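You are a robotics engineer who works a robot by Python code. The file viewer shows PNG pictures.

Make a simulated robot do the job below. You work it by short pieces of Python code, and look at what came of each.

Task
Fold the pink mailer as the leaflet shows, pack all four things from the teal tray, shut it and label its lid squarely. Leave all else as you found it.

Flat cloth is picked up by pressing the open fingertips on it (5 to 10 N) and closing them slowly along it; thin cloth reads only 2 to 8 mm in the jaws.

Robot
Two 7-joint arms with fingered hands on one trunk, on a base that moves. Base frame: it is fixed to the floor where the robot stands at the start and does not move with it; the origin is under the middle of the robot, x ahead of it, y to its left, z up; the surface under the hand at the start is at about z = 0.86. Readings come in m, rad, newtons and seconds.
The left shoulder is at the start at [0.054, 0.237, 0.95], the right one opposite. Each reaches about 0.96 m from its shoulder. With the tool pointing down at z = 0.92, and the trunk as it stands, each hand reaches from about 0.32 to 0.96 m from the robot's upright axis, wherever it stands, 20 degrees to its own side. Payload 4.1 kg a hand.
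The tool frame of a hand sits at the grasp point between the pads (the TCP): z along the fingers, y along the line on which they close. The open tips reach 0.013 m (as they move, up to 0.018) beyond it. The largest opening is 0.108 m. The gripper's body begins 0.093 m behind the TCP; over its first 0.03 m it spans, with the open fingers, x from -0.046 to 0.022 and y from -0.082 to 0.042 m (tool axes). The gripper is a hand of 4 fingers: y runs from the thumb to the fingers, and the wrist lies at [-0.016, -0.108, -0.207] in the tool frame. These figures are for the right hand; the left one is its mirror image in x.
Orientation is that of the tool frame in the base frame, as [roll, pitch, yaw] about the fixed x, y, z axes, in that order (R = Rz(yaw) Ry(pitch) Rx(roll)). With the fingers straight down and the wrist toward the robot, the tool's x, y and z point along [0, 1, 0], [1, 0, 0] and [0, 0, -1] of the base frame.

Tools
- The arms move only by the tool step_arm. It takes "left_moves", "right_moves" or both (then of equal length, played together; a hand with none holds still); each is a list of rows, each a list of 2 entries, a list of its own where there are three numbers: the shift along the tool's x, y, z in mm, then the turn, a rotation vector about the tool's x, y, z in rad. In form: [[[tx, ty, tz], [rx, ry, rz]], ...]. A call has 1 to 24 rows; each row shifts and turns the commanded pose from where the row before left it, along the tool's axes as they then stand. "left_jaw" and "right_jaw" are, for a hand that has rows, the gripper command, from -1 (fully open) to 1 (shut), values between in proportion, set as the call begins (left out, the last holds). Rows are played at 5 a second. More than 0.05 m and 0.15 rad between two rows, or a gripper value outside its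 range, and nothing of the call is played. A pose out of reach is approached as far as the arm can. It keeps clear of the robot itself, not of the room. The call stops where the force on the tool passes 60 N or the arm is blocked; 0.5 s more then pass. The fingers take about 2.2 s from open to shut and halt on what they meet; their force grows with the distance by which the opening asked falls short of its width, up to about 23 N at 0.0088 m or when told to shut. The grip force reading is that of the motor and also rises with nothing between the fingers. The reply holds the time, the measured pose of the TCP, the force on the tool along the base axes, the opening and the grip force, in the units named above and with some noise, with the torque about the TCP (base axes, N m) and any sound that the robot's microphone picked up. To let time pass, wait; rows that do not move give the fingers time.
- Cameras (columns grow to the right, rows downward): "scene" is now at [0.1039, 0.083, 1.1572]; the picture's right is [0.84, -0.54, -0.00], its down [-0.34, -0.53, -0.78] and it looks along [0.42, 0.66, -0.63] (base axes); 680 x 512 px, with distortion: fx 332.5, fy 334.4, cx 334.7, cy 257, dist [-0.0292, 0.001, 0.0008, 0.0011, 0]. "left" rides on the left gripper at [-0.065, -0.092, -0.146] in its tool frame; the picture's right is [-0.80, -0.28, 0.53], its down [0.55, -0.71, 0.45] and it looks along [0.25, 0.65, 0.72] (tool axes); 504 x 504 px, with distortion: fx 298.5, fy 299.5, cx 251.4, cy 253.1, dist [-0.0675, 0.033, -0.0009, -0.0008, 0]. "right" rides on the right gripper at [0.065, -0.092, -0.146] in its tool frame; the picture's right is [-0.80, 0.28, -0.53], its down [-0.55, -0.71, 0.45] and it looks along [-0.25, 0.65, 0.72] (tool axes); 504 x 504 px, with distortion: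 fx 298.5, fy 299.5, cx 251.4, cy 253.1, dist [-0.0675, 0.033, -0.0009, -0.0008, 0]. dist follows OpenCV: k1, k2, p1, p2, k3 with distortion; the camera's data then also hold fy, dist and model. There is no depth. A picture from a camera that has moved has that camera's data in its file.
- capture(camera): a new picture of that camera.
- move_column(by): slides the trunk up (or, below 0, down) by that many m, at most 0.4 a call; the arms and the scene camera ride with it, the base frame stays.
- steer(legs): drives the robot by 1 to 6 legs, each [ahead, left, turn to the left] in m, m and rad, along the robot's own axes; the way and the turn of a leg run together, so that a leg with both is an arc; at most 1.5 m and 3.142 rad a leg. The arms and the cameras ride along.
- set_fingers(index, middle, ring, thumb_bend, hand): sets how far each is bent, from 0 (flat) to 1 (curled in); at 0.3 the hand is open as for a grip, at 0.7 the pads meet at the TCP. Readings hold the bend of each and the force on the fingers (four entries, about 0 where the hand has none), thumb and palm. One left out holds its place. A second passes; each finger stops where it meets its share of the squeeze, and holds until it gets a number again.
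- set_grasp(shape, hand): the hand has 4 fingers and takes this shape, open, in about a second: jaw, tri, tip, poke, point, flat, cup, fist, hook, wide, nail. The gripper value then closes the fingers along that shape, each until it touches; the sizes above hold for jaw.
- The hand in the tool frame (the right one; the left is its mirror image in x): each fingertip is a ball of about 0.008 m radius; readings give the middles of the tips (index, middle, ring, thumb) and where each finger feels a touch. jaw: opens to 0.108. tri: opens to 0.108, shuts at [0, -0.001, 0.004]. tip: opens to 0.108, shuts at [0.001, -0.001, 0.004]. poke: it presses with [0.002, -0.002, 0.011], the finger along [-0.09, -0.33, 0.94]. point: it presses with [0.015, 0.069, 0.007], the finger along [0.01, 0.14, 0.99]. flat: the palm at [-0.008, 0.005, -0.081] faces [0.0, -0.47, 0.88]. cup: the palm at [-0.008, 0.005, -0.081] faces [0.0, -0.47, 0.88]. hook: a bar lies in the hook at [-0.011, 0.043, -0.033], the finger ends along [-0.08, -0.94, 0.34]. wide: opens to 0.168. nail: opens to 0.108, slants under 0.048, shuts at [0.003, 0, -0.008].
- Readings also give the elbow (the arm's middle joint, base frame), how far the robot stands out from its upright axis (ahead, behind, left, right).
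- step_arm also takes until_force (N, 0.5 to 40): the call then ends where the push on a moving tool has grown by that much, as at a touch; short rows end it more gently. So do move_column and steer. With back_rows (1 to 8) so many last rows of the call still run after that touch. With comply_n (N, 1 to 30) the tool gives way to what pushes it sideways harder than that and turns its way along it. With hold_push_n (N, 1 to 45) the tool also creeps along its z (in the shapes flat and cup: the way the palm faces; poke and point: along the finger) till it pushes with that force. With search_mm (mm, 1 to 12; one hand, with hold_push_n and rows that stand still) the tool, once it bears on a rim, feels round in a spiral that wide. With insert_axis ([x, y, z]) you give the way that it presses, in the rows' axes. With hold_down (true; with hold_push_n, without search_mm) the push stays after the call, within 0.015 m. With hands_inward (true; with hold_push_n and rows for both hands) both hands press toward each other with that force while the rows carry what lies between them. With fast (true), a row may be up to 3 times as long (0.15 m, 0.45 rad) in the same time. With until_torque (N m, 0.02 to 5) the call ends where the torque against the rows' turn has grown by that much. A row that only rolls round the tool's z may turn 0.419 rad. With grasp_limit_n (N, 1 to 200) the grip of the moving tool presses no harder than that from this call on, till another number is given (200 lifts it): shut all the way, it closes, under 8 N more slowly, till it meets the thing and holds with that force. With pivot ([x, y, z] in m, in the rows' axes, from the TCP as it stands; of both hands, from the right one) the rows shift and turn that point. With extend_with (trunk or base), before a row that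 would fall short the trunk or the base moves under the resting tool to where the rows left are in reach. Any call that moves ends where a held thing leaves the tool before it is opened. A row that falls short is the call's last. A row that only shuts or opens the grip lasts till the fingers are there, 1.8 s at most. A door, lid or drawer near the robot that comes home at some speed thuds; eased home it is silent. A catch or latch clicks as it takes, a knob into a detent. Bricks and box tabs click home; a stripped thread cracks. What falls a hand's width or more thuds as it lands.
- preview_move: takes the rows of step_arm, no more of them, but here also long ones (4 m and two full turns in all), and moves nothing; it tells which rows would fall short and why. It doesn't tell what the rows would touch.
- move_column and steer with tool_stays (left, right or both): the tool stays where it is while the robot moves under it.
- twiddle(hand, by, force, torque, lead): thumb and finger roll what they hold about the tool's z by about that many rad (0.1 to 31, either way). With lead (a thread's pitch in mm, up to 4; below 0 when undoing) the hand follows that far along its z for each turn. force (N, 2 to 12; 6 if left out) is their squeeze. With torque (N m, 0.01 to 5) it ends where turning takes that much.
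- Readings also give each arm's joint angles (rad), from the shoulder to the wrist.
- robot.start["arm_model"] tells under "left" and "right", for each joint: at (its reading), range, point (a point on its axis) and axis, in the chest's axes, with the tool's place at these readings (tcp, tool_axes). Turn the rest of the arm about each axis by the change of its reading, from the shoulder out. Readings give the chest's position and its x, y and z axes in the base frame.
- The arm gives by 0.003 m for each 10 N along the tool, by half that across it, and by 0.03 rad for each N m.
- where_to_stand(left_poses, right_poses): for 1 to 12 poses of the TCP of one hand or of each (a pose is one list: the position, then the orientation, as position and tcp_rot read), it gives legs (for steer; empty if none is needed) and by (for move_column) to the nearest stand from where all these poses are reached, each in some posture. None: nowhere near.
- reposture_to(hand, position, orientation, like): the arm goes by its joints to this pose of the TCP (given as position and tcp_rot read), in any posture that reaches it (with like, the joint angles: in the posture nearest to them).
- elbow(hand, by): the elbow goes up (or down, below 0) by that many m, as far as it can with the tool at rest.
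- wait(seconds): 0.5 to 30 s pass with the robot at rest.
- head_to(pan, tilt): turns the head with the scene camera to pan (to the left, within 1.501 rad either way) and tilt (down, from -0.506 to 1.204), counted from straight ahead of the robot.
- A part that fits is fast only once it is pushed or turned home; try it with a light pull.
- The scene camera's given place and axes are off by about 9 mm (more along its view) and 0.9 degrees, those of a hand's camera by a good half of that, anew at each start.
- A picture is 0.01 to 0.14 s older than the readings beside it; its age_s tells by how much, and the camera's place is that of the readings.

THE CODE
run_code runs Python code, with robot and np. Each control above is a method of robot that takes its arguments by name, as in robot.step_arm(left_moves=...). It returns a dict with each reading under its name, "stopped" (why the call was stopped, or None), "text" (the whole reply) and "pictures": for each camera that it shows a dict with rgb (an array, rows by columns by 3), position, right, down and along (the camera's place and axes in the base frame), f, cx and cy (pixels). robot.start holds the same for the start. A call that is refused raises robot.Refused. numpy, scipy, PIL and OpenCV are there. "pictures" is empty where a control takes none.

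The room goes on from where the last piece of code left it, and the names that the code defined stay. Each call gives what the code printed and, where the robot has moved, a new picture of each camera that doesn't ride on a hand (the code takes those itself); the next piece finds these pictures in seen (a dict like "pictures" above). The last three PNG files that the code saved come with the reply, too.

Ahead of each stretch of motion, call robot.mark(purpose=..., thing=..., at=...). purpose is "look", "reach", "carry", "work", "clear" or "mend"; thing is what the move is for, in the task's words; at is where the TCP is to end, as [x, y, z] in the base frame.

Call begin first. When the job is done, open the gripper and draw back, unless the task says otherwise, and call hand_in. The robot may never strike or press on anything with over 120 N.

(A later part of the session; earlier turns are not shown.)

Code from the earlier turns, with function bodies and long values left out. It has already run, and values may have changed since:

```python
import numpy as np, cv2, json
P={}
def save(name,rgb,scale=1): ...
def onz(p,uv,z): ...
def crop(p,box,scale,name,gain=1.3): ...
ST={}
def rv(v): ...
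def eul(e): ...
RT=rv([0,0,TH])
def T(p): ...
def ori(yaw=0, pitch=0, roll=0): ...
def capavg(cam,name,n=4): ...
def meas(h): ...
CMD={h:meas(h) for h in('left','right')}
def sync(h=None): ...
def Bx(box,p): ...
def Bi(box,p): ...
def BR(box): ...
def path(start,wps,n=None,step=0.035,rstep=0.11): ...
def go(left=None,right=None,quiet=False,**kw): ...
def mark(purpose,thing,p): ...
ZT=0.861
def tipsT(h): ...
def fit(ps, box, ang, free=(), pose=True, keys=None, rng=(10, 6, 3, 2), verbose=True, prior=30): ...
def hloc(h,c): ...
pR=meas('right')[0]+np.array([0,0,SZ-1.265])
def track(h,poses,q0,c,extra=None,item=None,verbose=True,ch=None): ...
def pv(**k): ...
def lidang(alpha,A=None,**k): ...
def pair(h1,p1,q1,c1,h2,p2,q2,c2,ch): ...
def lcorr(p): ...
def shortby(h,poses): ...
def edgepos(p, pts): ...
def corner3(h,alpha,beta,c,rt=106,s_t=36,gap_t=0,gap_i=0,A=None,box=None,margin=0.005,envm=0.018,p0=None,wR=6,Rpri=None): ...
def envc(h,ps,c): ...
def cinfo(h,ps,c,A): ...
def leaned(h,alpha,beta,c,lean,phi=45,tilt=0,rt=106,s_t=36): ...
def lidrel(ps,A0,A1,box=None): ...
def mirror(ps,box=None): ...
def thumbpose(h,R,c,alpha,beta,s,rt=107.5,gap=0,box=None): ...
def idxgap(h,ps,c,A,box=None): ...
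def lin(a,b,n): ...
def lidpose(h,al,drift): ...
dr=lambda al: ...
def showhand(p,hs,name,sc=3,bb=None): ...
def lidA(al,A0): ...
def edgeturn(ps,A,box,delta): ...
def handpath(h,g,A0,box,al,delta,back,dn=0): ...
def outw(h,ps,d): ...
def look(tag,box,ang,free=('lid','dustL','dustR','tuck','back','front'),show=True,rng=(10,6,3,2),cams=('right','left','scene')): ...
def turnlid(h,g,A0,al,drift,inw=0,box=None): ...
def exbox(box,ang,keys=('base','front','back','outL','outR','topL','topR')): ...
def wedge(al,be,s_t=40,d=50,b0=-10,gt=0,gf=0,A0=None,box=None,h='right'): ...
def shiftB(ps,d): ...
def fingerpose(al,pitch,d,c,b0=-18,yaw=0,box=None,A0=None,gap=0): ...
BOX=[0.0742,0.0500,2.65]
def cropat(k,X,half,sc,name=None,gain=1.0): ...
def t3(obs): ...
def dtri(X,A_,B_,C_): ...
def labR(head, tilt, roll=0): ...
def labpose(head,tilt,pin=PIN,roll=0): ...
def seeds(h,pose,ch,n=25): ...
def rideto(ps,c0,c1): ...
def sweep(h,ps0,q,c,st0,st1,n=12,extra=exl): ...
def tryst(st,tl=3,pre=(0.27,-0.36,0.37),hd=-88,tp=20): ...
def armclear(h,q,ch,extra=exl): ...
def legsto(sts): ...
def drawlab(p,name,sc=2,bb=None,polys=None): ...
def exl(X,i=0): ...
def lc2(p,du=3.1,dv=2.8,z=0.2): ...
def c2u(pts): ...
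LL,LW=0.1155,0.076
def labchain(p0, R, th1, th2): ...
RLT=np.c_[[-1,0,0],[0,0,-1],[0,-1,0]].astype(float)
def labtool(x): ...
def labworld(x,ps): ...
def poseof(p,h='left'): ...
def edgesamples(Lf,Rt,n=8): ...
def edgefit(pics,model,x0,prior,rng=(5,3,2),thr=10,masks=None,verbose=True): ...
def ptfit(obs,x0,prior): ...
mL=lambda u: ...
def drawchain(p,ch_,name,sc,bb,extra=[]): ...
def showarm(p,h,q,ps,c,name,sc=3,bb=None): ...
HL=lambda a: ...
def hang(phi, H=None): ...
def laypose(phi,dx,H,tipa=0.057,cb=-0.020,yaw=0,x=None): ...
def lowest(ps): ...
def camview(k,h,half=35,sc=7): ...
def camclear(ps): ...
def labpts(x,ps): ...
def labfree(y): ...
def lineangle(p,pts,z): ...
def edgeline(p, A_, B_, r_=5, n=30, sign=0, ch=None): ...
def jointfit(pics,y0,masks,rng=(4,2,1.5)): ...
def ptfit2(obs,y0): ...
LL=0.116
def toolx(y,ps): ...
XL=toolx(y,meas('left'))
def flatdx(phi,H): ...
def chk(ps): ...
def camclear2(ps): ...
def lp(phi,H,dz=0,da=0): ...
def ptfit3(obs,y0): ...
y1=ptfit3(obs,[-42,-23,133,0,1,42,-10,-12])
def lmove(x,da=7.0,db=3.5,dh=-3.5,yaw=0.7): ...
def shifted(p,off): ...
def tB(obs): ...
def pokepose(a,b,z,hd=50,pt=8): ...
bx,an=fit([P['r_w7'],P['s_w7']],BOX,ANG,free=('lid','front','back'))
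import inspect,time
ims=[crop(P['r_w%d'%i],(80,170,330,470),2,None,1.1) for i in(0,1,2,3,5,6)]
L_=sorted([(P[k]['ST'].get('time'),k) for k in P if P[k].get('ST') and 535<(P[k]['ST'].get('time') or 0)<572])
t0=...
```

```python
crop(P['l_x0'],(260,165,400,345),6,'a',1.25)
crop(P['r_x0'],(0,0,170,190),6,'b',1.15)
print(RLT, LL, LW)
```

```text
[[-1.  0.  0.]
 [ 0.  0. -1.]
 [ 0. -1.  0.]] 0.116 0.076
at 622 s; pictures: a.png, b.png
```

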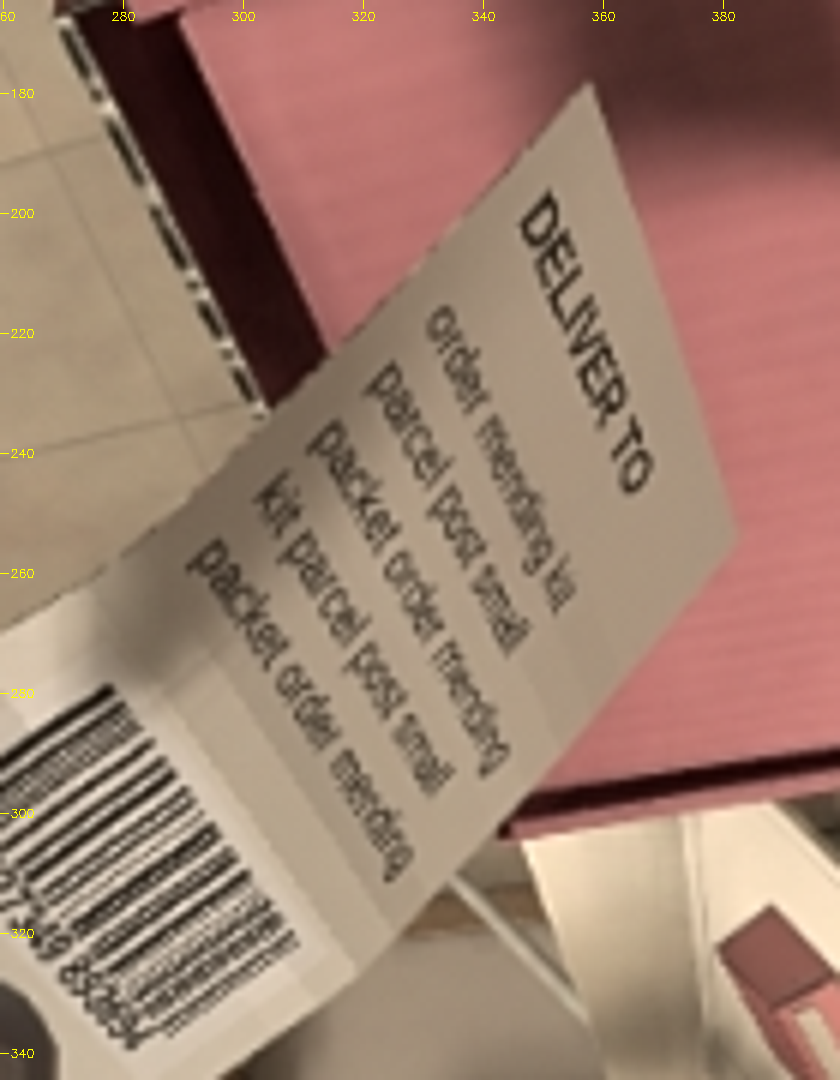

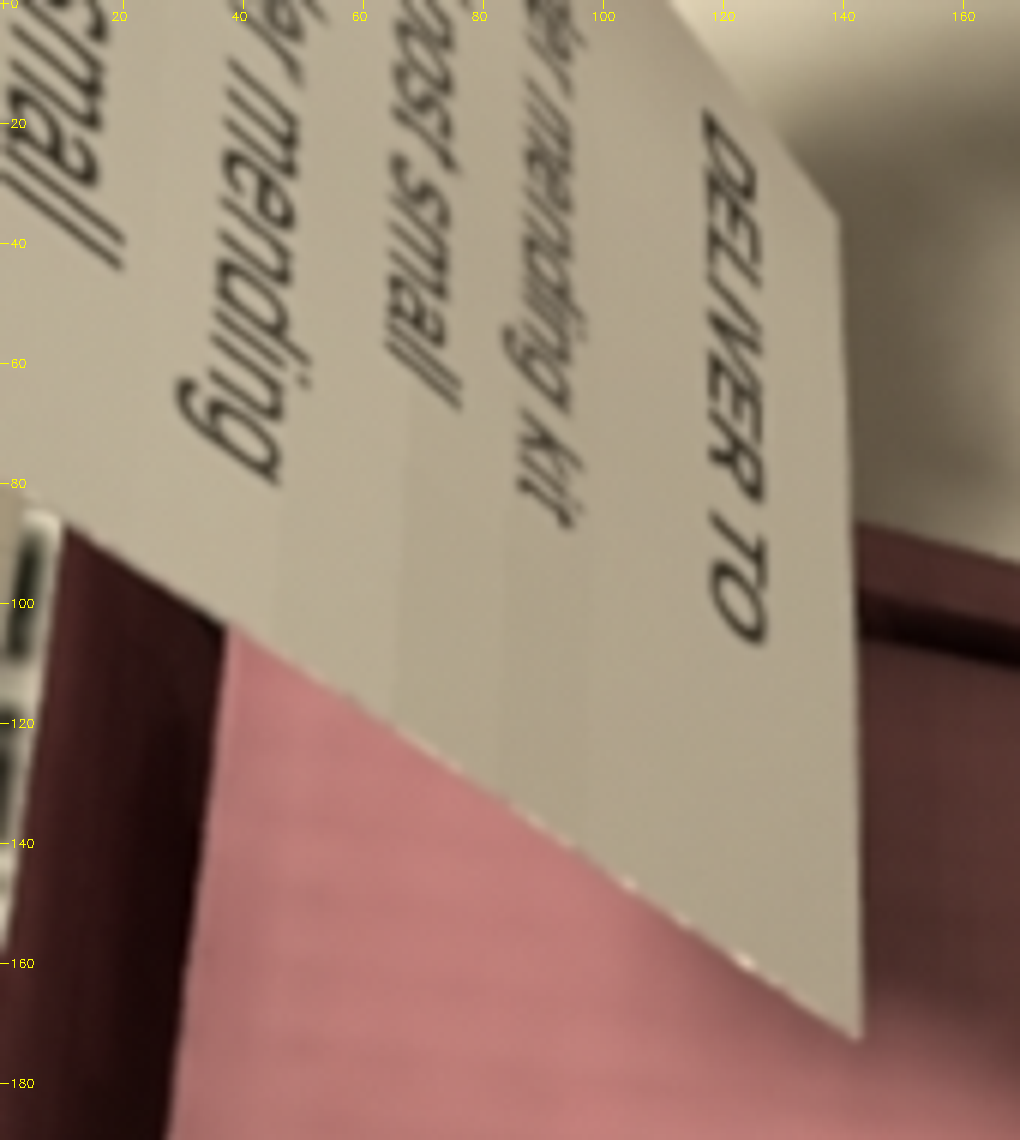

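```python
BOX0=list(BOX); BOX=[float(v) for v in bx]
pr=P['r_x0']; pl=shifted(lc2(P['l_x0']),y1[11:14]); psn=shifted(P['s_x0'],y1[8:11])
obs=[(pr,{'L3':(139,35.5),'R3':(143.3,173)}),(psn,{'L0':(200,345.5),'R0':(239,338.5),'R3':(251,324.5)}),(pl,{'L0':(221.3,298.5),'R0':(278,357.3),'L3':(358,177.7),'R3':(382.5,254.5),'R1':(319.5,326.3)})]
yx=ptfit3(obs,[-95,75,185,0,-15,25,15,5])
psL=meas('left'); XO=toolx(yx,psL); print(np.round(XO,1),np.round(XL,1))
ch_=labfree(yx[:8])
a=drawchain(shifted(pl,yx[11:14]),ch_,None,3,(200,160,400,370)); b=drawchain(shifted(psn,yx[8:11]),ch_,None,7,(185,290,275,380)); save('a',np.hstack([a,b]))
# ball of the index and the dark spot in the label's frame
Rl=BR(BOX)@rv([0,0,np.radians(yx[3])])@rv([np.radians(yx[4]),0,0])@rv([0,np.radians(yx[5]),0]); p0=Bx(BOX,yx[:3]/1000)
print('ball',np.round((tipsT('left')[0]-p0)@Rl*1000,1))
q=shifted(pl,yx[11:14]); o=T(q['position']); d=T(onz(q,np.array([[242.6,301.]]),ZT+0.1))[0]-o; t=((p0-o)@Rl[:,2])/(d@Rl[:,2]); print('spot',np.round((o+t*d-p0)@Rl*1000,1))
for k in('r_x0','s_x0','l_x0'):
    pass
ANG=[v for k,v in globals().items() if isinstance(v,dict) and 'lid' in v and k!='BM' and all(isinstance(x,(int,float,np.floating)) for x in v.values())]
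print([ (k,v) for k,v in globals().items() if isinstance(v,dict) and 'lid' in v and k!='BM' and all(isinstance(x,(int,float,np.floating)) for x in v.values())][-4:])
```

```text
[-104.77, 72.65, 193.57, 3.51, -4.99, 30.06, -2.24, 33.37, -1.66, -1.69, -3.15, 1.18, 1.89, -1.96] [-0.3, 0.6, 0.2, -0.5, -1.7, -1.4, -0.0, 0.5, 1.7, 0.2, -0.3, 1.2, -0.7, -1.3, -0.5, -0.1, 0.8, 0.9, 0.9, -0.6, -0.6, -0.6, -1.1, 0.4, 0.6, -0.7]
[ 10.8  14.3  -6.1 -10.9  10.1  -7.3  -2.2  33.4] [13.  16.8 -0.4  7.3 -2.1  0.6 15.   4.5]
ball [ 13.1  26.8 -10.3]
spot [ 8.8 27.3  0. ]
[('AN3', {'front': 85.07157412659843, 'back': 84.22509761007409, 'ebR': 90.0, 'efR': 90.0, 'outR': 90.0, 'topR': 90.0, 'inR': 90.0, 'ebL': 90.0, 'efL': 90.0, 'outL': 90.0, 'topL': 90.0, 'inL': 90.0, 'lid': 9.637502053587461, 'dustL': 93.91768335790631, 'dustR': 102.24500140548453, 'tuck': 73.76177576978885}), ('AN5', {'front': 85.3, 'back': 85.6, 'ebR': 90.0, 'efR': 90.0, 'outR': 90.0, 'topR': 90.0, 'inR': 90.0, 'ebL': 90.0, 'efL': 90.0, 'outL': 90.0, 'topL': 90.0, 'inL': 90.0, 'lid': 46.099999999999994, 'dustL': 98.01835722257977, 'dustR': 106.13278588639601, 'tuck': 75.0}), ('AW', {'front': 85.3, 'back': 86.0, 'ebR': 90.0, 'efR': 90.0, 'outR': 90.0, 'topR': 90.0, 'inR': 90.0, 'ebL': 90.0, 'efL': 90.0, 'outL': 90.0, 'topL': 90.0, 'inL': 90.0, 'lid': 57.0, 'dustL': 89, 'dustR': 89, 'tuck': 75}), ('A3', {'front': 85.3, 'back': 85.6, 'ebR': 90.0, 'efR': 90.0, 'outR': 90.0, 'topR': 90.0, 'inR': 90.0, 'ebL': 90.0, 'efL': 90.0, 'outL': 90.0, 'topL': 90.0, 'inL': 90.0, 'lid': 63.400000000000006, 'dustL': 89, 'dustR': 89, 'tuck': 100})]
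at 622 s; pictures: a.png
```

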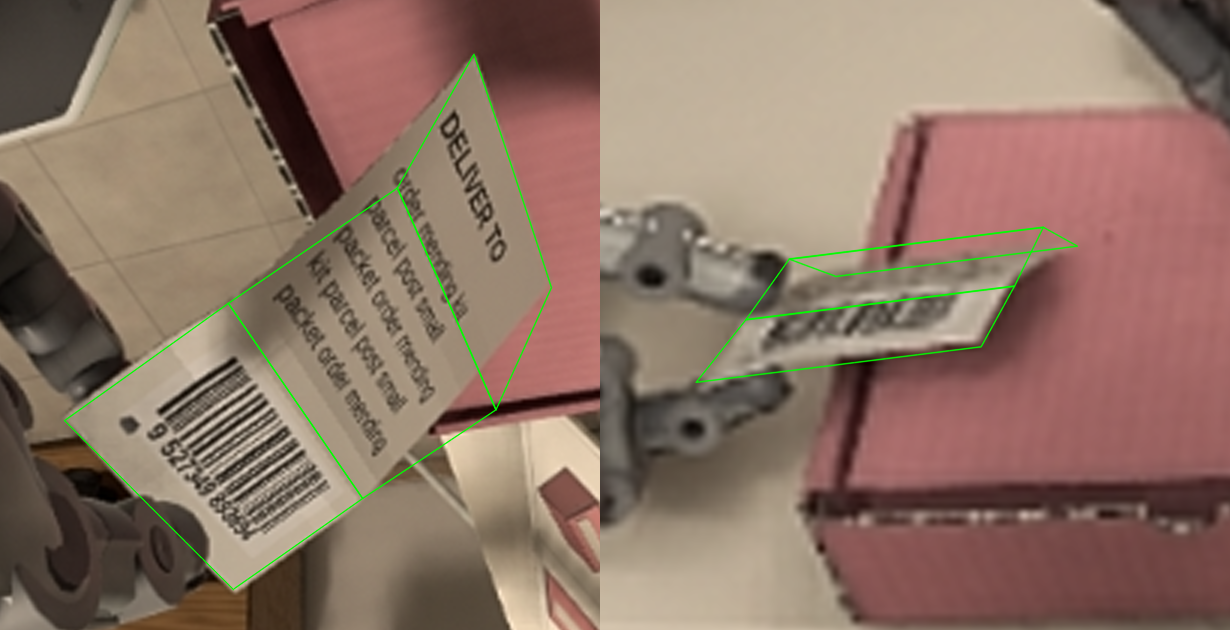

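```python
obs[2][1]['R2']=(352,289.5)
yx=ptfit3(obs,[-104,72,193,3,-5,28,14,4])
XO=toolx(yx,psL); print(np.round(XO,1),np.round(XL,1))
ch_=labfree(yx[:8])
a=drawchain(shifted(pl,yx[11:14]),ch_,None,3,(200,160,400,370)); b=drawchain(shifted(psn,yx[8:11]),ch_,None,7,(185,290,275,380)); c=drawchain(pr,ch_,None,3,(0,0,200,210)); save('a',np.hstack([a,b,c]))
Rl=BR(BOX)@rv([0,0,np.radians(yx[3])])@rv([np.radians(yx[4]),0,0])@rv([0,np.radians(yx[5]),0]); p0=Bx(BOX,yx[:3]/1000)
print('ball',np.round((tipsT('left')[0]-p0)@Rl*1000,1))
q=shifted(pl,yx[11:14]); o=T(q['position']); d=T(onz(q,np.array([[242.6,301.]]),ZT+0.1))[0]-o; t=((p0-o)@Rl[:,2])/(d@Rl[:,2]); print('spot',np.round((o+t*d-p0)@Rl*1000,1))
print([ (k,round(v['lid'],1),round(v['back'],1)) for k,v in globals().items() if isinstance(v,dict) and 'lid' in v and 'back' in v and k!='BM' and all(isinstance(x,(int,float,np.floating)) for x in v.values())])
```

```text
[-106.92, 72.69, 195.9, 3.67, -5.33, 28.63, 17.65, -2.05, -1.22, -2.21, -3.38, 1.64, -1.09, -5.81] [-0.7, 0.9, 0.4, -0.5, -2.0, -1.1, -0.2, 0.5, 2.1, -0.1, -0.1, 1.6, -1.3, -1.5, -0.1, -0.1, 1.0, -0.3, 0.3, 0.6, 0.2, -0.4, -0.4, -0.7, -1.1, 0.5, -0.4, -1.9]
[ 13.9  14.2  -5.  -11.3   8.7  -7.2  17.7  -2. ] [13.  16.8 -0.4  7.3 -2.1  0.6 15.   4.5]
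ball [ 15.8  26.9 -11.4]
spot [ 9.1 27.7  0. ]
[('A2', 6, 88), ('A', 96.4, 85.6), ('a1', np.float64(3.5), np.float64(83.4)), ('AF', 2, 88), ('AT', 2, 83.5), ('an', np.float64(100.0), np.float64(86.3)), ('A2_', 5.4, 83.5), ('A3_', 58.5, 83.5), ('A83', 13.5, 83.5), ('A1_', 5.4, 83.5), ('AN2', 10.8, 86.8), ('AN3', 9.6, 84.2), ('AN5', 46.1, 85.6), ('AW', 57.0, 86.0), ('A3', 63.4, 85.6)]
at 622 s; pictures: a.png
```

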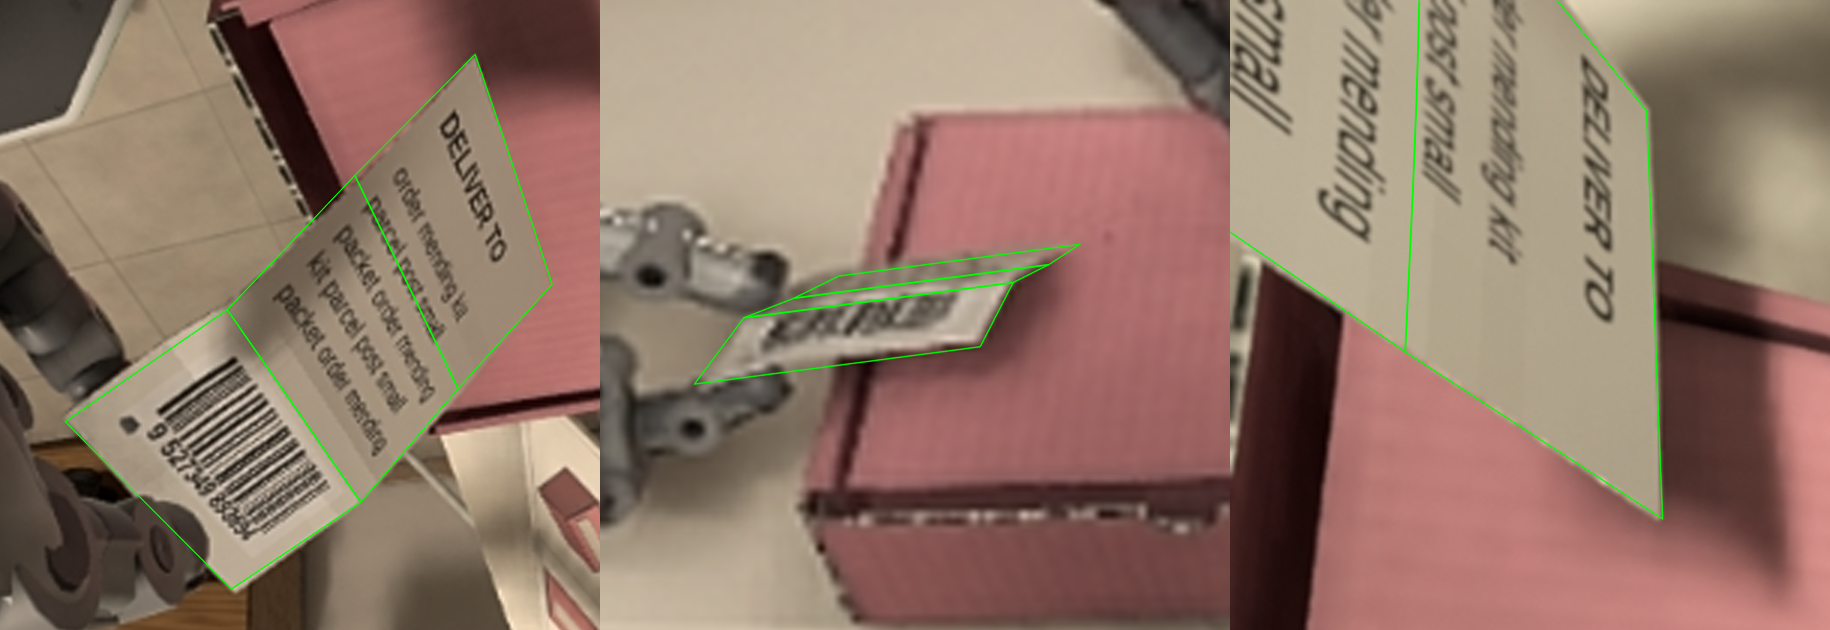

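```python
TIPA=0.0595; CB=-0.021
tgt=[Bx(BOX,[a,b,HL(a)]) for a,b in((TIPA,CB+LW/2),(TIPA,CB-LW/2),(TIPA-LL,CB-LW/2),(TIPA-LL,CB+LW/2))]
RLt=RLT@rv(np.radians([-11.0,9.3,-7.2]))
BALL=np.array([-0.001,0.015,0.0037]); CT=BALL+0.0078*np.array([-0.06,-0.91,-0.40]); ST_=CT-0.015*RLt[:,1]+0.001*RLt[:,2]   # point of the lengthwise fold abreast of the finger
XL=np.array([9.0,10.3,0,0,0,0,16,3])
def lp2(phi,H,dl=0,dz=0,da=0,db=0,yaw=0):
    a2,a3,N,dx,H_=hang(phi,H); B=BR(BOX)@rv([0,0,np.radians(yaw)]); Rw=B@rv([0,np.radians(phi),0])
    S=Bx(BOX,[TIPA+da,CB+db,HL(TIPA)])+B@np.array([-dx,LW/6,H_+dz]); R=Rw@rv([np.radians(dl),0,0])@RLt.T
    return S-R@ST_,R
def low2(ps):
    L_,rad,nm=hloc('left',(0.85,1.0,1.0,0.87)); X=Bi(BOX,ps[0]+L_@ps[1].T); m=(np.abs(X[:,1])<0.128)&(X[:,0]>-0.09); z=X[:,2]-rad-np.where((np.abs(X[:,1])>0.1)|(X[:,0]<-0.066),0.0765,HL(X[:,0]))
    j=np.where(m)[0][z[m].argmin()]; return round(z[j]*1000,1),nm[j],np.round(X[j]*1000).tolist()
qL=np.array(ST['left_joint angles']); qR=np.array(ST['right_joint angles'])
print(ST['right_fingertips'])
for phi,H,dl in((22,None,0),(24,0.05,3),(26,0.035,9),(27,0.022,14),(27,0.018,16),(30,0.016,20)):
    ps=lp2(phi,H,dl); print(phi,H,dl,np.round(hang(phi,H),3),'tcp',np.round(Bi(BOX,ps[0])*1000),'ball',np.round(Bi(BOX,ps[0]+ps[1]@BALL)*1000),'z',np.round(BR(BOX).T@ps[1][:,2],2),low2(ps),'cam2',camclear2(ps),chk(ps))
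```

```text
[[0.0039, -0.0028, 0.0025], [-0.0104, -0.0045, -0.0507], [-0.0268, -0.0065, -0.059], [0.0055, -0.0028, -0.045]]
22 None 0 [34.862 38.761  0.     0.089  0.057] tcp [-30.   5. 139.] ball [-32.   5. 124.] z [ 0.06 -0.97 -0.22] (np.float64(27.0), np.str_('ring'), [-70.0, 50.0, 112.0]) cam2 41 low (np.float64(31.2), np.str_('middle')) cam 35 arm 64 wrist2 m 0.97
24 0.05 3 [29.739 29.011  0.583  0.094  0.05 ] tcp [-35.   5. 133.] ball [-37.   5. 117.] z [ 0.03 -0.96 -0.27] (np.float64(23.8), np.str_('ring'), [-74.0, 52.0, 109.0]) cam2 46 low (np.float64(27.5), np.str_('middle')) cam 41 arm 56 wrist2 m 0.98
26 0.035 9 [20.671 12.464  1.34   0.101  0.035] tcp [-40.   4. 119.] ball [-43.   6. 104.] z [-0.02 -0.93 -0.36] (np.float64(16.0), np.str_('ring'), [-78.0, 55.0, 101.0]) cam2 59 low (np.float64(19.2), np.str_('middle')) cam 55 arm 43 wrist2 m 1.01
27 0.022 14 [13.239 -0.48   1.872  0.103  0.022] tcp [-41.   4. 107.] ball [-45.   7.  92.] z [-0.06 -0.9  -0.43] (np.float64(8.2), np.str_('index'), [-39.0, 22.0, 87.0]) cam2 71 low (np.float64(11.4), np.str_('middle')) cam 68 arm 31 wrist2 m 1.01
27 0.018 16 [10.956 -4.178  2.017  0.103  0.018] tcp [-41.   3. 103.] ball [-45.   7.  88.] z [-0.08 -0.89 -0.46] (np.float64(5.1), np.str_('index'), [-38.0, 22.0, 84.0]) cam2 77 low (np.float64(9.3), np.str_('middle')) cam 75 arm 27 wrist2 m 1.00
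30 0.016 20 [ 9.741 -7.992  2.291  0.102  0.016] tcp [-40.   2. 102.] ball [-43.   7.  87.] z [-0.13 -0.85 -0.5 ] (np.float64(4.6), np.str_('index'), [-37.0, 22.0, 84.0]) cam2 88 low (np.float64(8.8), np.str_('index')) cam 87 arm 10 wrist2 m 0.91
at 622 s; pictures: none, as the robot has not moved
```

```python
def hh(pl_,pr_):
    A_,ra,na=hloc('left',(0.85,1.0,1.0,0.87)); B_,rb,nb=hloc('right',1.0); XA=pl_[0]+A_@pl_[1].T; XB=pr_[0]+B_@pr_[1].T
    D=np.linalg.norm(XA[:,None]-XB[None],axis=2)-ra[:,None]-rb[None]; i,j=np.unravel_index(D.argmin(),D.shape); return round(D.min()*1000),str(na[i]),str(nb[j])
def pk(a,b,z,hd=65,pt=12):
    R=BR(BOX)@ori(hd,pt); return Bx(BOX,[a,b,HL(a)+z+0.0085])-R@np.array([0.0025,-0.0005,0.003]),R
LF=lp2(27,0.022,14); LH=lp2(22,None,0,dz=0.012)
for hd in(50,65,80):
    print(hd,[hh(LF,pk(a,b,0,hd)) for a,b in((0.040,-0.021),(0.040,0.004),(0.002,-0.021),(0.002,-0.046))],hh(LH,pk(0.05,-0.04,0.06,hd)))
RH=pk(0.052,-0.040,0.055)
sync('right'); r0=CMD['right']
pR=path(r0,[tB(r0,(0,-1,14)),RH],n=14); pL=path(CMD['left'],[(0.5*(CMD['left'][0]+LH[0])+np.array([0,0,0.006]),lin(CMD['left'],LH,2)[0][1]),LH],n=14)
print([hh(a,b)[0] for a,b in zip(pL,pR)],[camclear2(a) for a in pL])
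track('left',pL,qL,0.9); Q=track('right',pR+path(RH,[pk(0.04,-0.021,0)]),qR,1.0)
print([round(float(np.min(Bi(BOX,np.vstack(labchain(a[0]+a[1]@(ST_-RLt@np.array([0.009,LW/6,0])),a[1]@RLt,np.radians(15),np.radians(3))))[:,2]))*1000) for a in pL])
pv(left=pL,right=pR)
```

```text
50 [(50, 'thumb', 'thumb'), (37, 'thumb', 'thumb'), (27, 'thumb', 'thumb'), (35, 'thumb', 'index')] (66, 'index', 'index')
65 [(58, 'thumb', 'palm'), (47, 'thumb', 'palm'), (25, 'index', 'index'), (30, 'thumb', 'index')] (64, 'thumb', 'index')
80 [(54, 'thumb', 'index'), (45, 'thumb', 'palm'), (19, 'thumb', 'index'), (23, 'thumb', 'index')] (59, 'thumb', 'index')
Traceback (most recent call last):
  File "code418", line 11, in <module>
    pR=path(r0,[tB(r0,(0,-1,14)),RH],n=14); pL=path(CMD['left'],[(0.5*(CMD['left'][0]+LH[0])+np.array([0,0,0.006]),lin(CMD['left'],LH,2)[0][1]),LH],n=14)
                ~~^^^^^^^^^^^^^^
TypeError: tB() takes 1 positional argument but 2 were given
at 622 s; pictures: none, as the robot has not moved
```

```python
pR=path(r0,[shiftB(r0,(0,-1,14)),RH],n=12); pL=path(CMD['left'],[(0.5*(CMD['left'][0]+LH[0])+np.array([0,0,0.008]),lin(CMD['left'],LH,2)[0][1]),LH],n=12)
print([hh(a,b)[0] for a,b in zip(pL,pR)],[camclear2(a) for a in pL])
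track('left',pL,qL,0.9); Q=track('right',pR+path(RH,[pk(0.04,-0.021,0)]),qR,1.0)
print([round(float(np.min(Bi(BOX,np.vstack(labchain(a[0]+a[1]@(ST_-RLt@np.array([0.009,LW/6,0])),a[1]@RLt,np.radians(15),np.radians(3))))[:,2]))*1000) for a in pL])
print([np.round(Bi(BOX,a[0])*1000).tolist() for a in pR[:6]])
pv(left=pL,right=pR)
```

```text
[117, 117, 117, 119, 111, 103, 96, 89, 81, 75, 69, 65] [85, 77, 69, 60, 52, 45, 40, 37, 37, 38, 39, 41]
  n 12 margin 0.80@0 q [ 0.91  1.13 -1.34  1.56 -0.94  0.85 -1.17] elbow [-0.21  0.44  0.42] 
     shirt 31@8 cam
  n 14 margin 0.61@0 q [ 1.18  0.43 -1.55  1.49  0.9  -0.39  0.43] elbow [-0.09 -0.4   0.37] 
     leaflet 55@13 wrist
[115, 114, 113, 112, 110, 107, 104, 100, 96, 92, 88, 85]
[[47.0, -29.0, 95.0], [47.0, -29.0, 102.0], [48.0, -31.0, 109.0], [48.0, -32.0, 116.0], [48.0, -33.0, 122.0], [49.0, -34.0, 128.0]]
every row is in reach
at 622 s; pictures: scene
```

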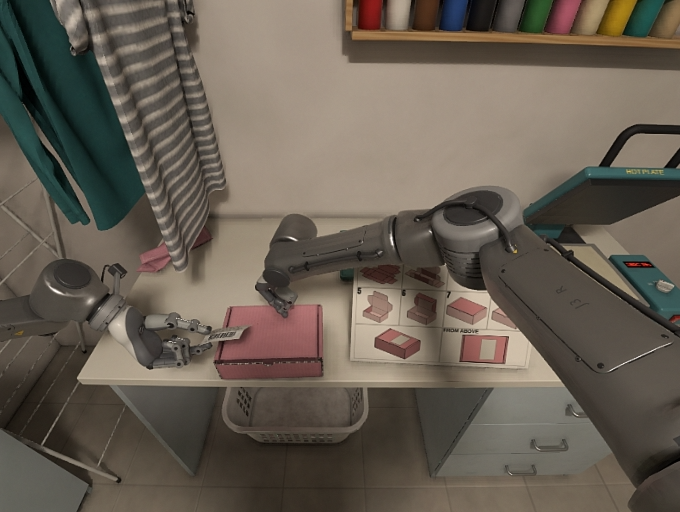

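```python
mark('mend','label that stayed on the finger',LH[0])
r=go(left=pL,right=pR)
for c,n in(('left','l_x1'),('right','r_x1'),('scene','s_x1')): capavg(c,n)
def pred(ps,t1=13,t2=4): return labchain(ps[0]+ps[1]@(ST_-RLt@np.array([0.009,LW/6,0])),ps[1]@RLt,np.radians(t1),np.radians(t2))
ch_=pred(meas('left'))
drawchain(lc2(P['l_x1']),ch_,'a',4,(200,170,440,380),[tgt]); drawchain(P['r_x1'],ch_,'b',3,(0,130,330,504),[tgt]); drawchain(shifted(P['s_x1'],y1[8:11]),ch_,'c',8,(205,285,335,385),[tgt])
print(ST['left_finger forces'],ST['left_touch'])
```

```text
t 625.2 stopped None ["left joints allow a turn about the tool's z of: [1.745, -6.283]", "right joints allow a turn about the tool's z of: [3.142, 0.0]"]
   left [ 37.8  56.4 150.1] err [-0.9  0.4 -1.3] [-0.1  0.1 -0.1] F [-0.6  0.4 -0.5] M [ 0.02 -0.03  0.  ] gap 0.0178 ff [0.8, 0.0, 0.0, 0.0, 0.0, 0.0] q [0.91, 1.13, -1.35, 1.57, -0.93, 0.84, -1.17]
   right [123.8  11.6 140.9] err [-0.8 -1.  -0.3] [-0.3 -0.3 -0.1] F [-0.2 -1.1  0.2] M [ 0.01  0.01 -0.01] gap 0.0 ff [0.2, 0.0, 0.1, 0.1, 0.1, 0.1] q [1.31, 0.53, -1.61, 1.6, 0.97, -0.37, 0.49]
[0.8, 0.0, 0.0, 0.0, 0.0, 0.0] [[-0.0014, 0.0089, 0.0013], None, None, None]
at 626 s; pictures: scene, a.png, b.png, c.png
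```

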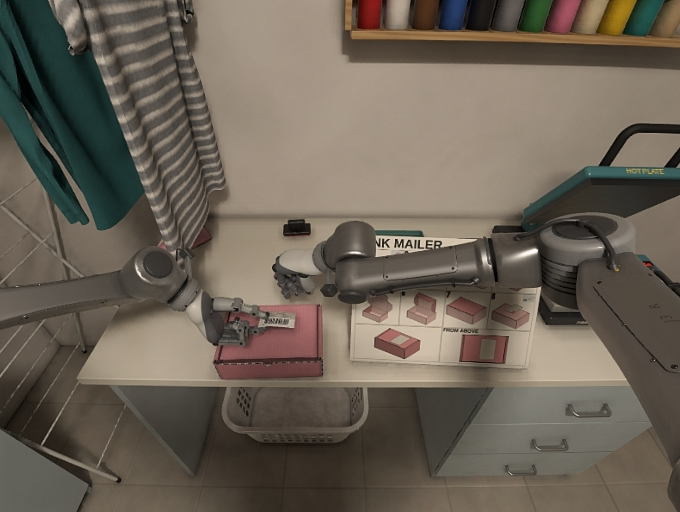

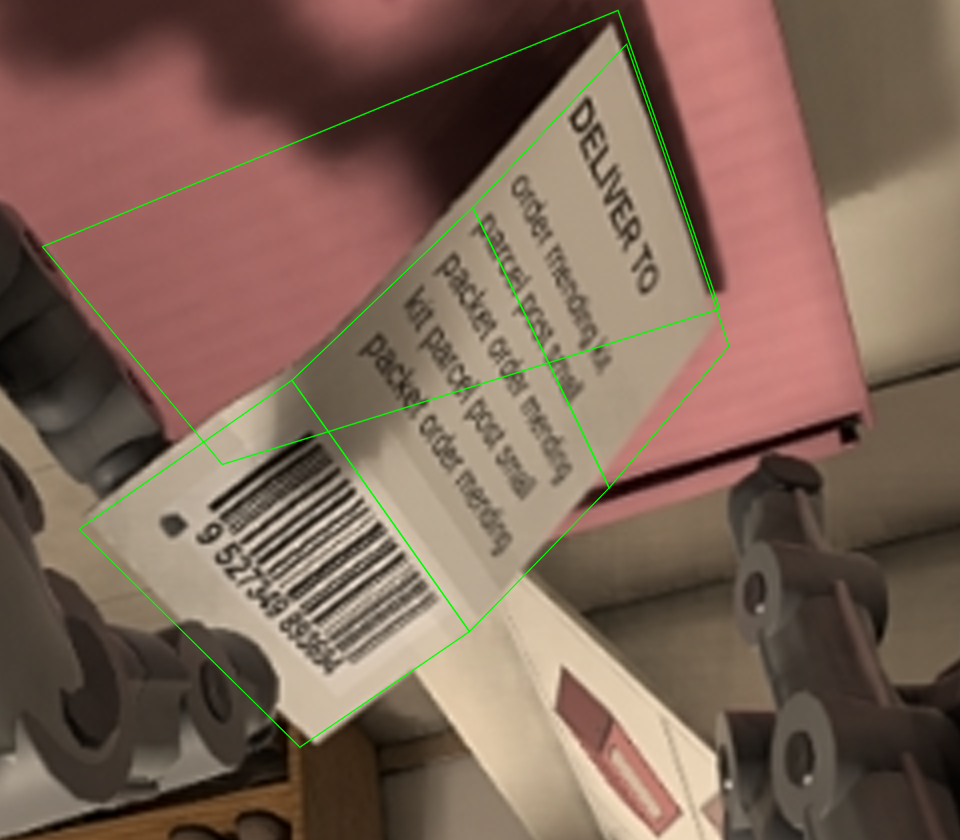

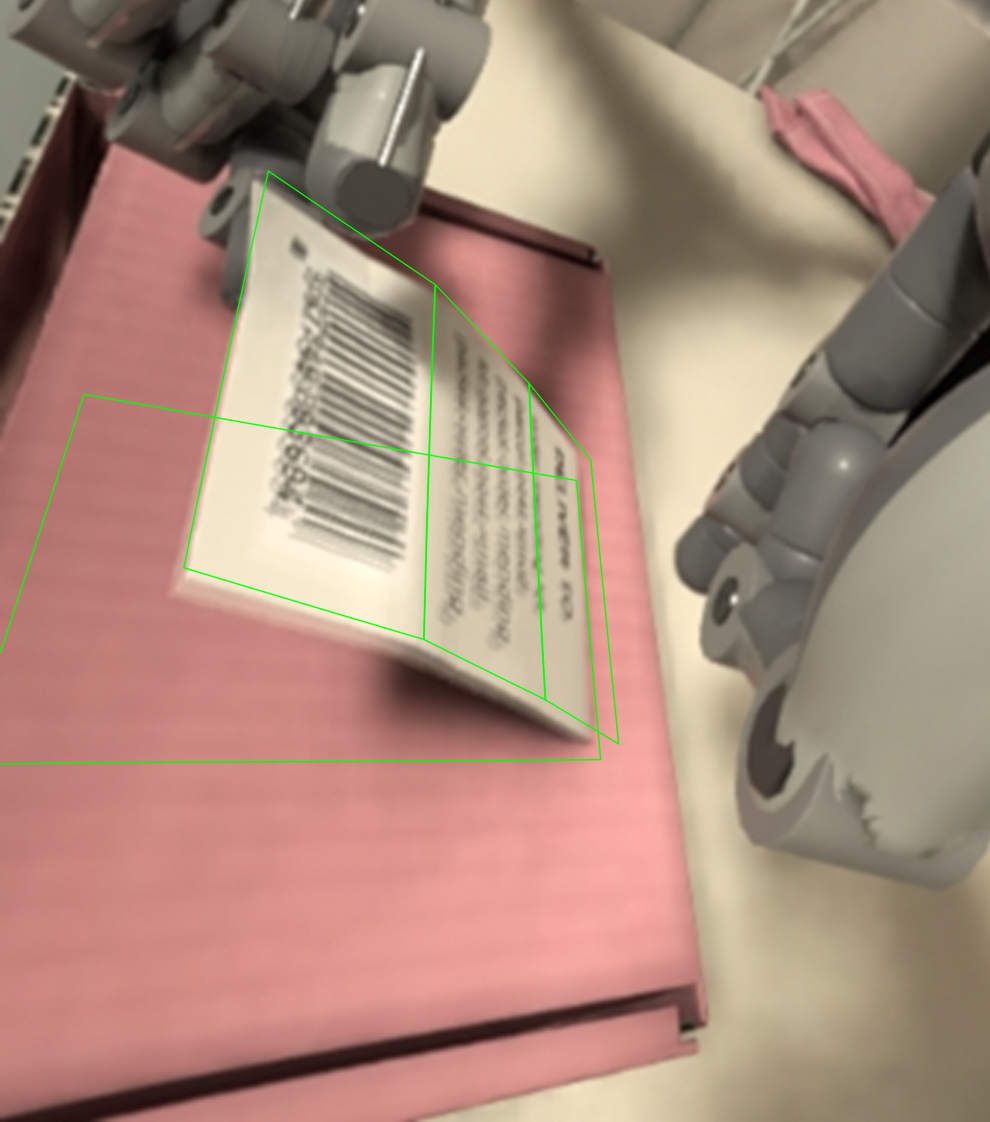

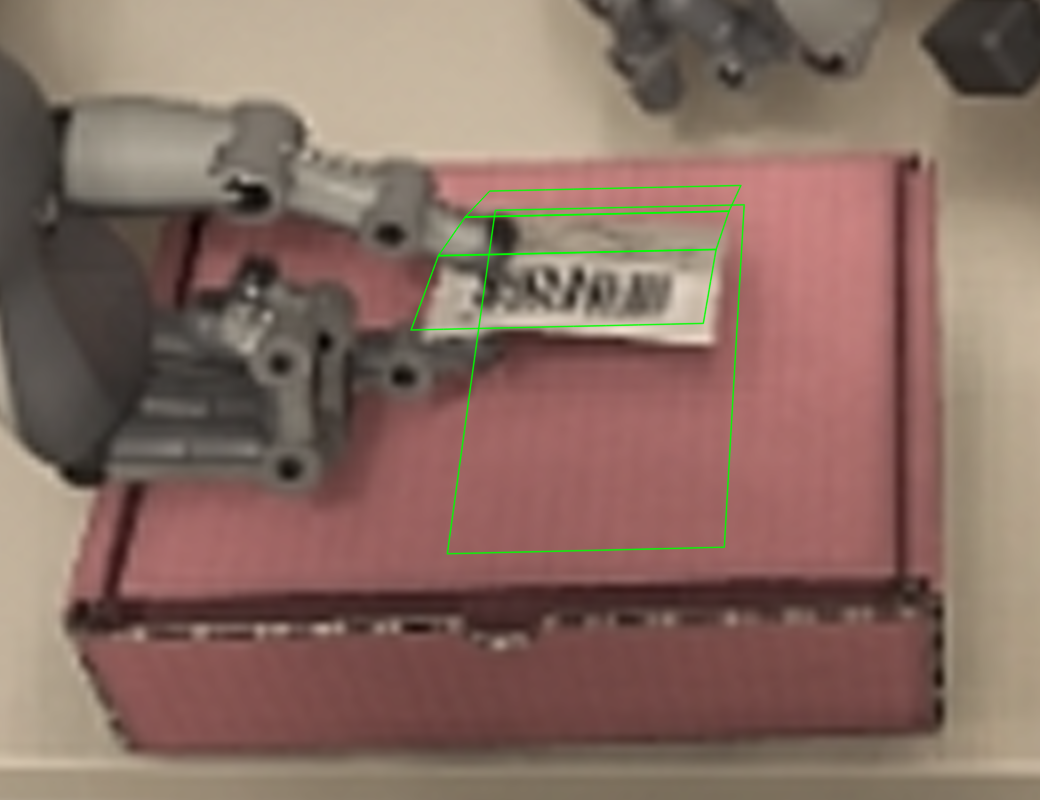

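```python
time.sleep(1.0)
for c,n in(('left','l_x2'),('right','r_x2'),('scene','s_x2')): capavg(c,n)
crop(P['l_x2'],(210,165,390,365),5,'a',1.25); crop(P['r_x2'],(45,175,225,395),5,'b',1.05); crop(P['s_x2'],(245,300,310,340),16,'c',1.2)
AL=dict(an); b_,a_=fit([P['r_x2']],BOX,AL,(),rng=(4,3,2)); b2_,a2_=fit([lc2(P['l_x2'])],BOX,AL,(),rng=(6,3,2)); b3_,a3_=fit([P['s_x2']],BOX,AL,(),rng=(4,3,2))
```

```text
fit box [0.0691, 0.0496, 2.4874] {} n [92] med 0.12 {}
fit box [0.0662, 0.0506, 0.9586] {} n [43] med 0.43 {}
fit box [0.0687, 0.0522, 2.3071] {} n [281] med 0.36 {}
at 626 s; pictures: a.png, b.png, c.png
```

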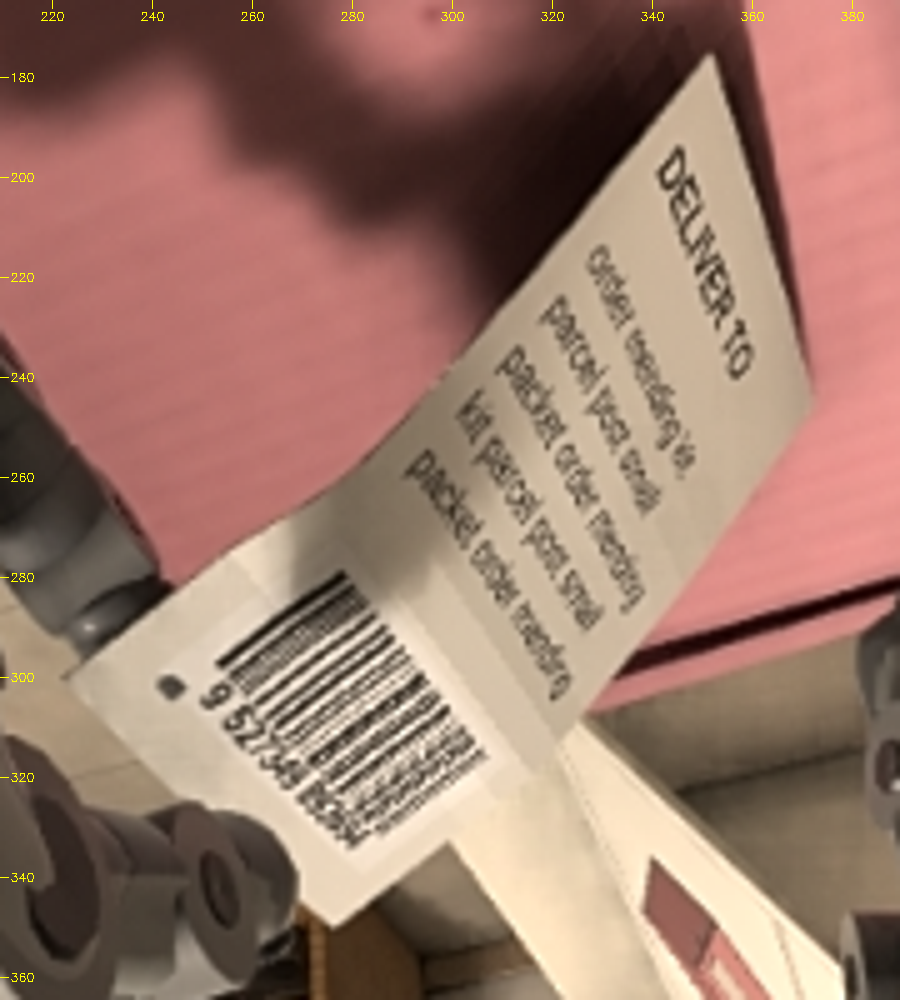

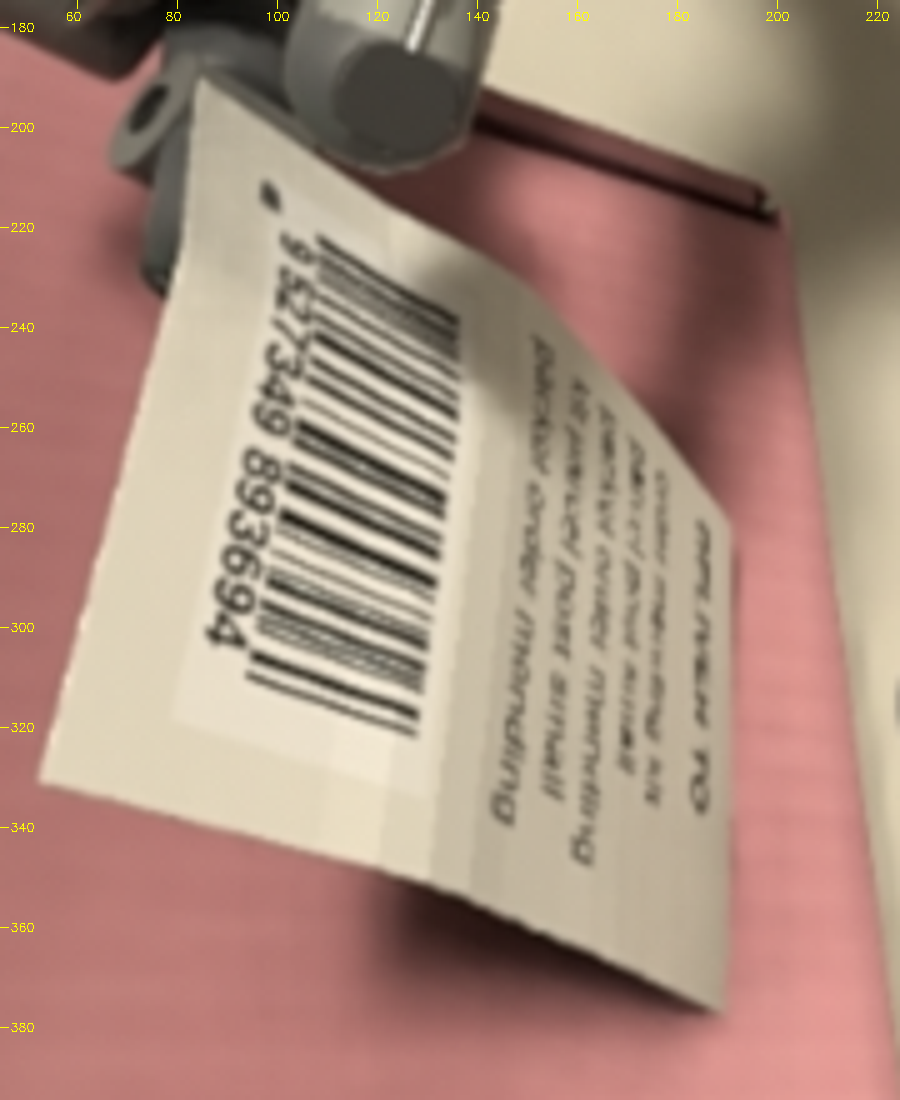

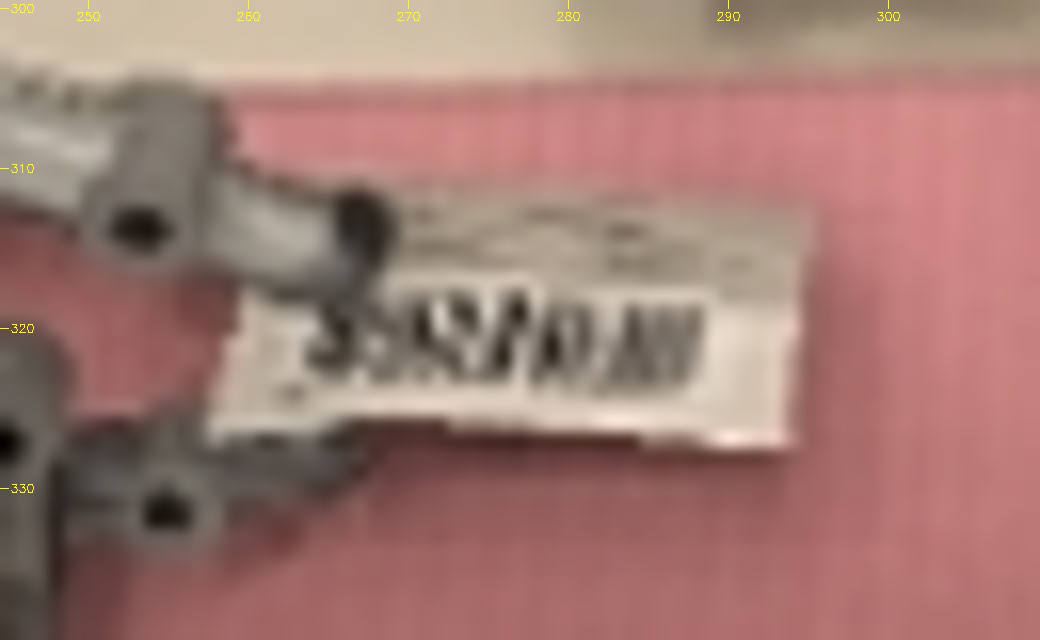

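```python
BOX=[0.0690,0.0500,2.42]
tgt=[Bx(BOX,[a,b,HL(a)]) for a,b in((TIPA,CB+LW/2),(TIPA,CB-LW/2),(TIPA-LL,CB-LW/2),(TIPA-LL,CB+LW/2))]
pr=P['r_x2']; pl=lc2(P['l_x2']); psn=P['s_x2']
obs=[(pr,{'R0':(52,331),'R1':(130,351),'R3':(189.5,377.5),'L3':(190.5,279),'L1':(147,229.5)}),(psn,{'R0':(294.2,327.5),'R3':(295.7,312.3)}),(pl,{'R0':(276.3,350.5),'L3':(352,175),'R3':(372.5,244),'L1':(277,262)})]
y2=ptfit3(obs,[-40,-21,135,0,5,25,14,4]); ch_=labfree(y2[:8])
print(np.round(Bi(BOX,ch_[0])*1000,1).tolist(),np.round(Bi(BOX,ch_[1])*1000,1).tolist())
print('ball',np.round(Bi(BOX,tipsT('left')[0])*1000,1),'pred',np.round(Bi(BOX,np.vstack(pred(meas('left'))))*1000).tolist())
a=drawchain(shifted(pl,y2[11:14]),ch_,None,4,(200,160,400,380)); c=drawchain(pr,ch_,None,4,(30,170,230,390)); save('a',np.hstack([a,c]))
```

```text
[-38.82, -20.47, 143.3, -2.17, 6.91, 25.52, -1.6, 32.85, 0.74, 0.97, 0.76, 4.06, 2.03, 2.93] [1.5, 0.2, -0.2, 0.8, -0.6, 0.1, 0.2, 1.2, -1.4, -2.6, -0.3, -0.1, 0.6, 0.4, -0.7, -2.0, 0.4, -0.4, -0.0, 1.4, -0.0, 0.9, 0.2, 0.3, 0.3, 1.4, 0.7, 1.0]
[[-37.4, 17.2, 147.9], [-2.4, 17.9, 131.3], [33.0, 18.4, 115.8], [54.3, 21.5, 83.7]] [[-40.2, -58.2, 138.7], [-5.3, -57.5, 122.2], [30.1, -56.9, 106.6], [51.4, -53.9, 74.5]]
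ball [-33.7   6.4 135.3] pred [[-39.0, 19.0, 146.0], [-3.0, 19.0, 132.0], [28.0, 19.0, 110.0], [58.0, 19.0, 85.0], [-39.0, -57.0, 147.0], [-4.0, -57.0, 132.0], [28.0, -57.0, 110.0], [58.0, -57.0, 85.0]]
at 626 s; pictures: a.png
```

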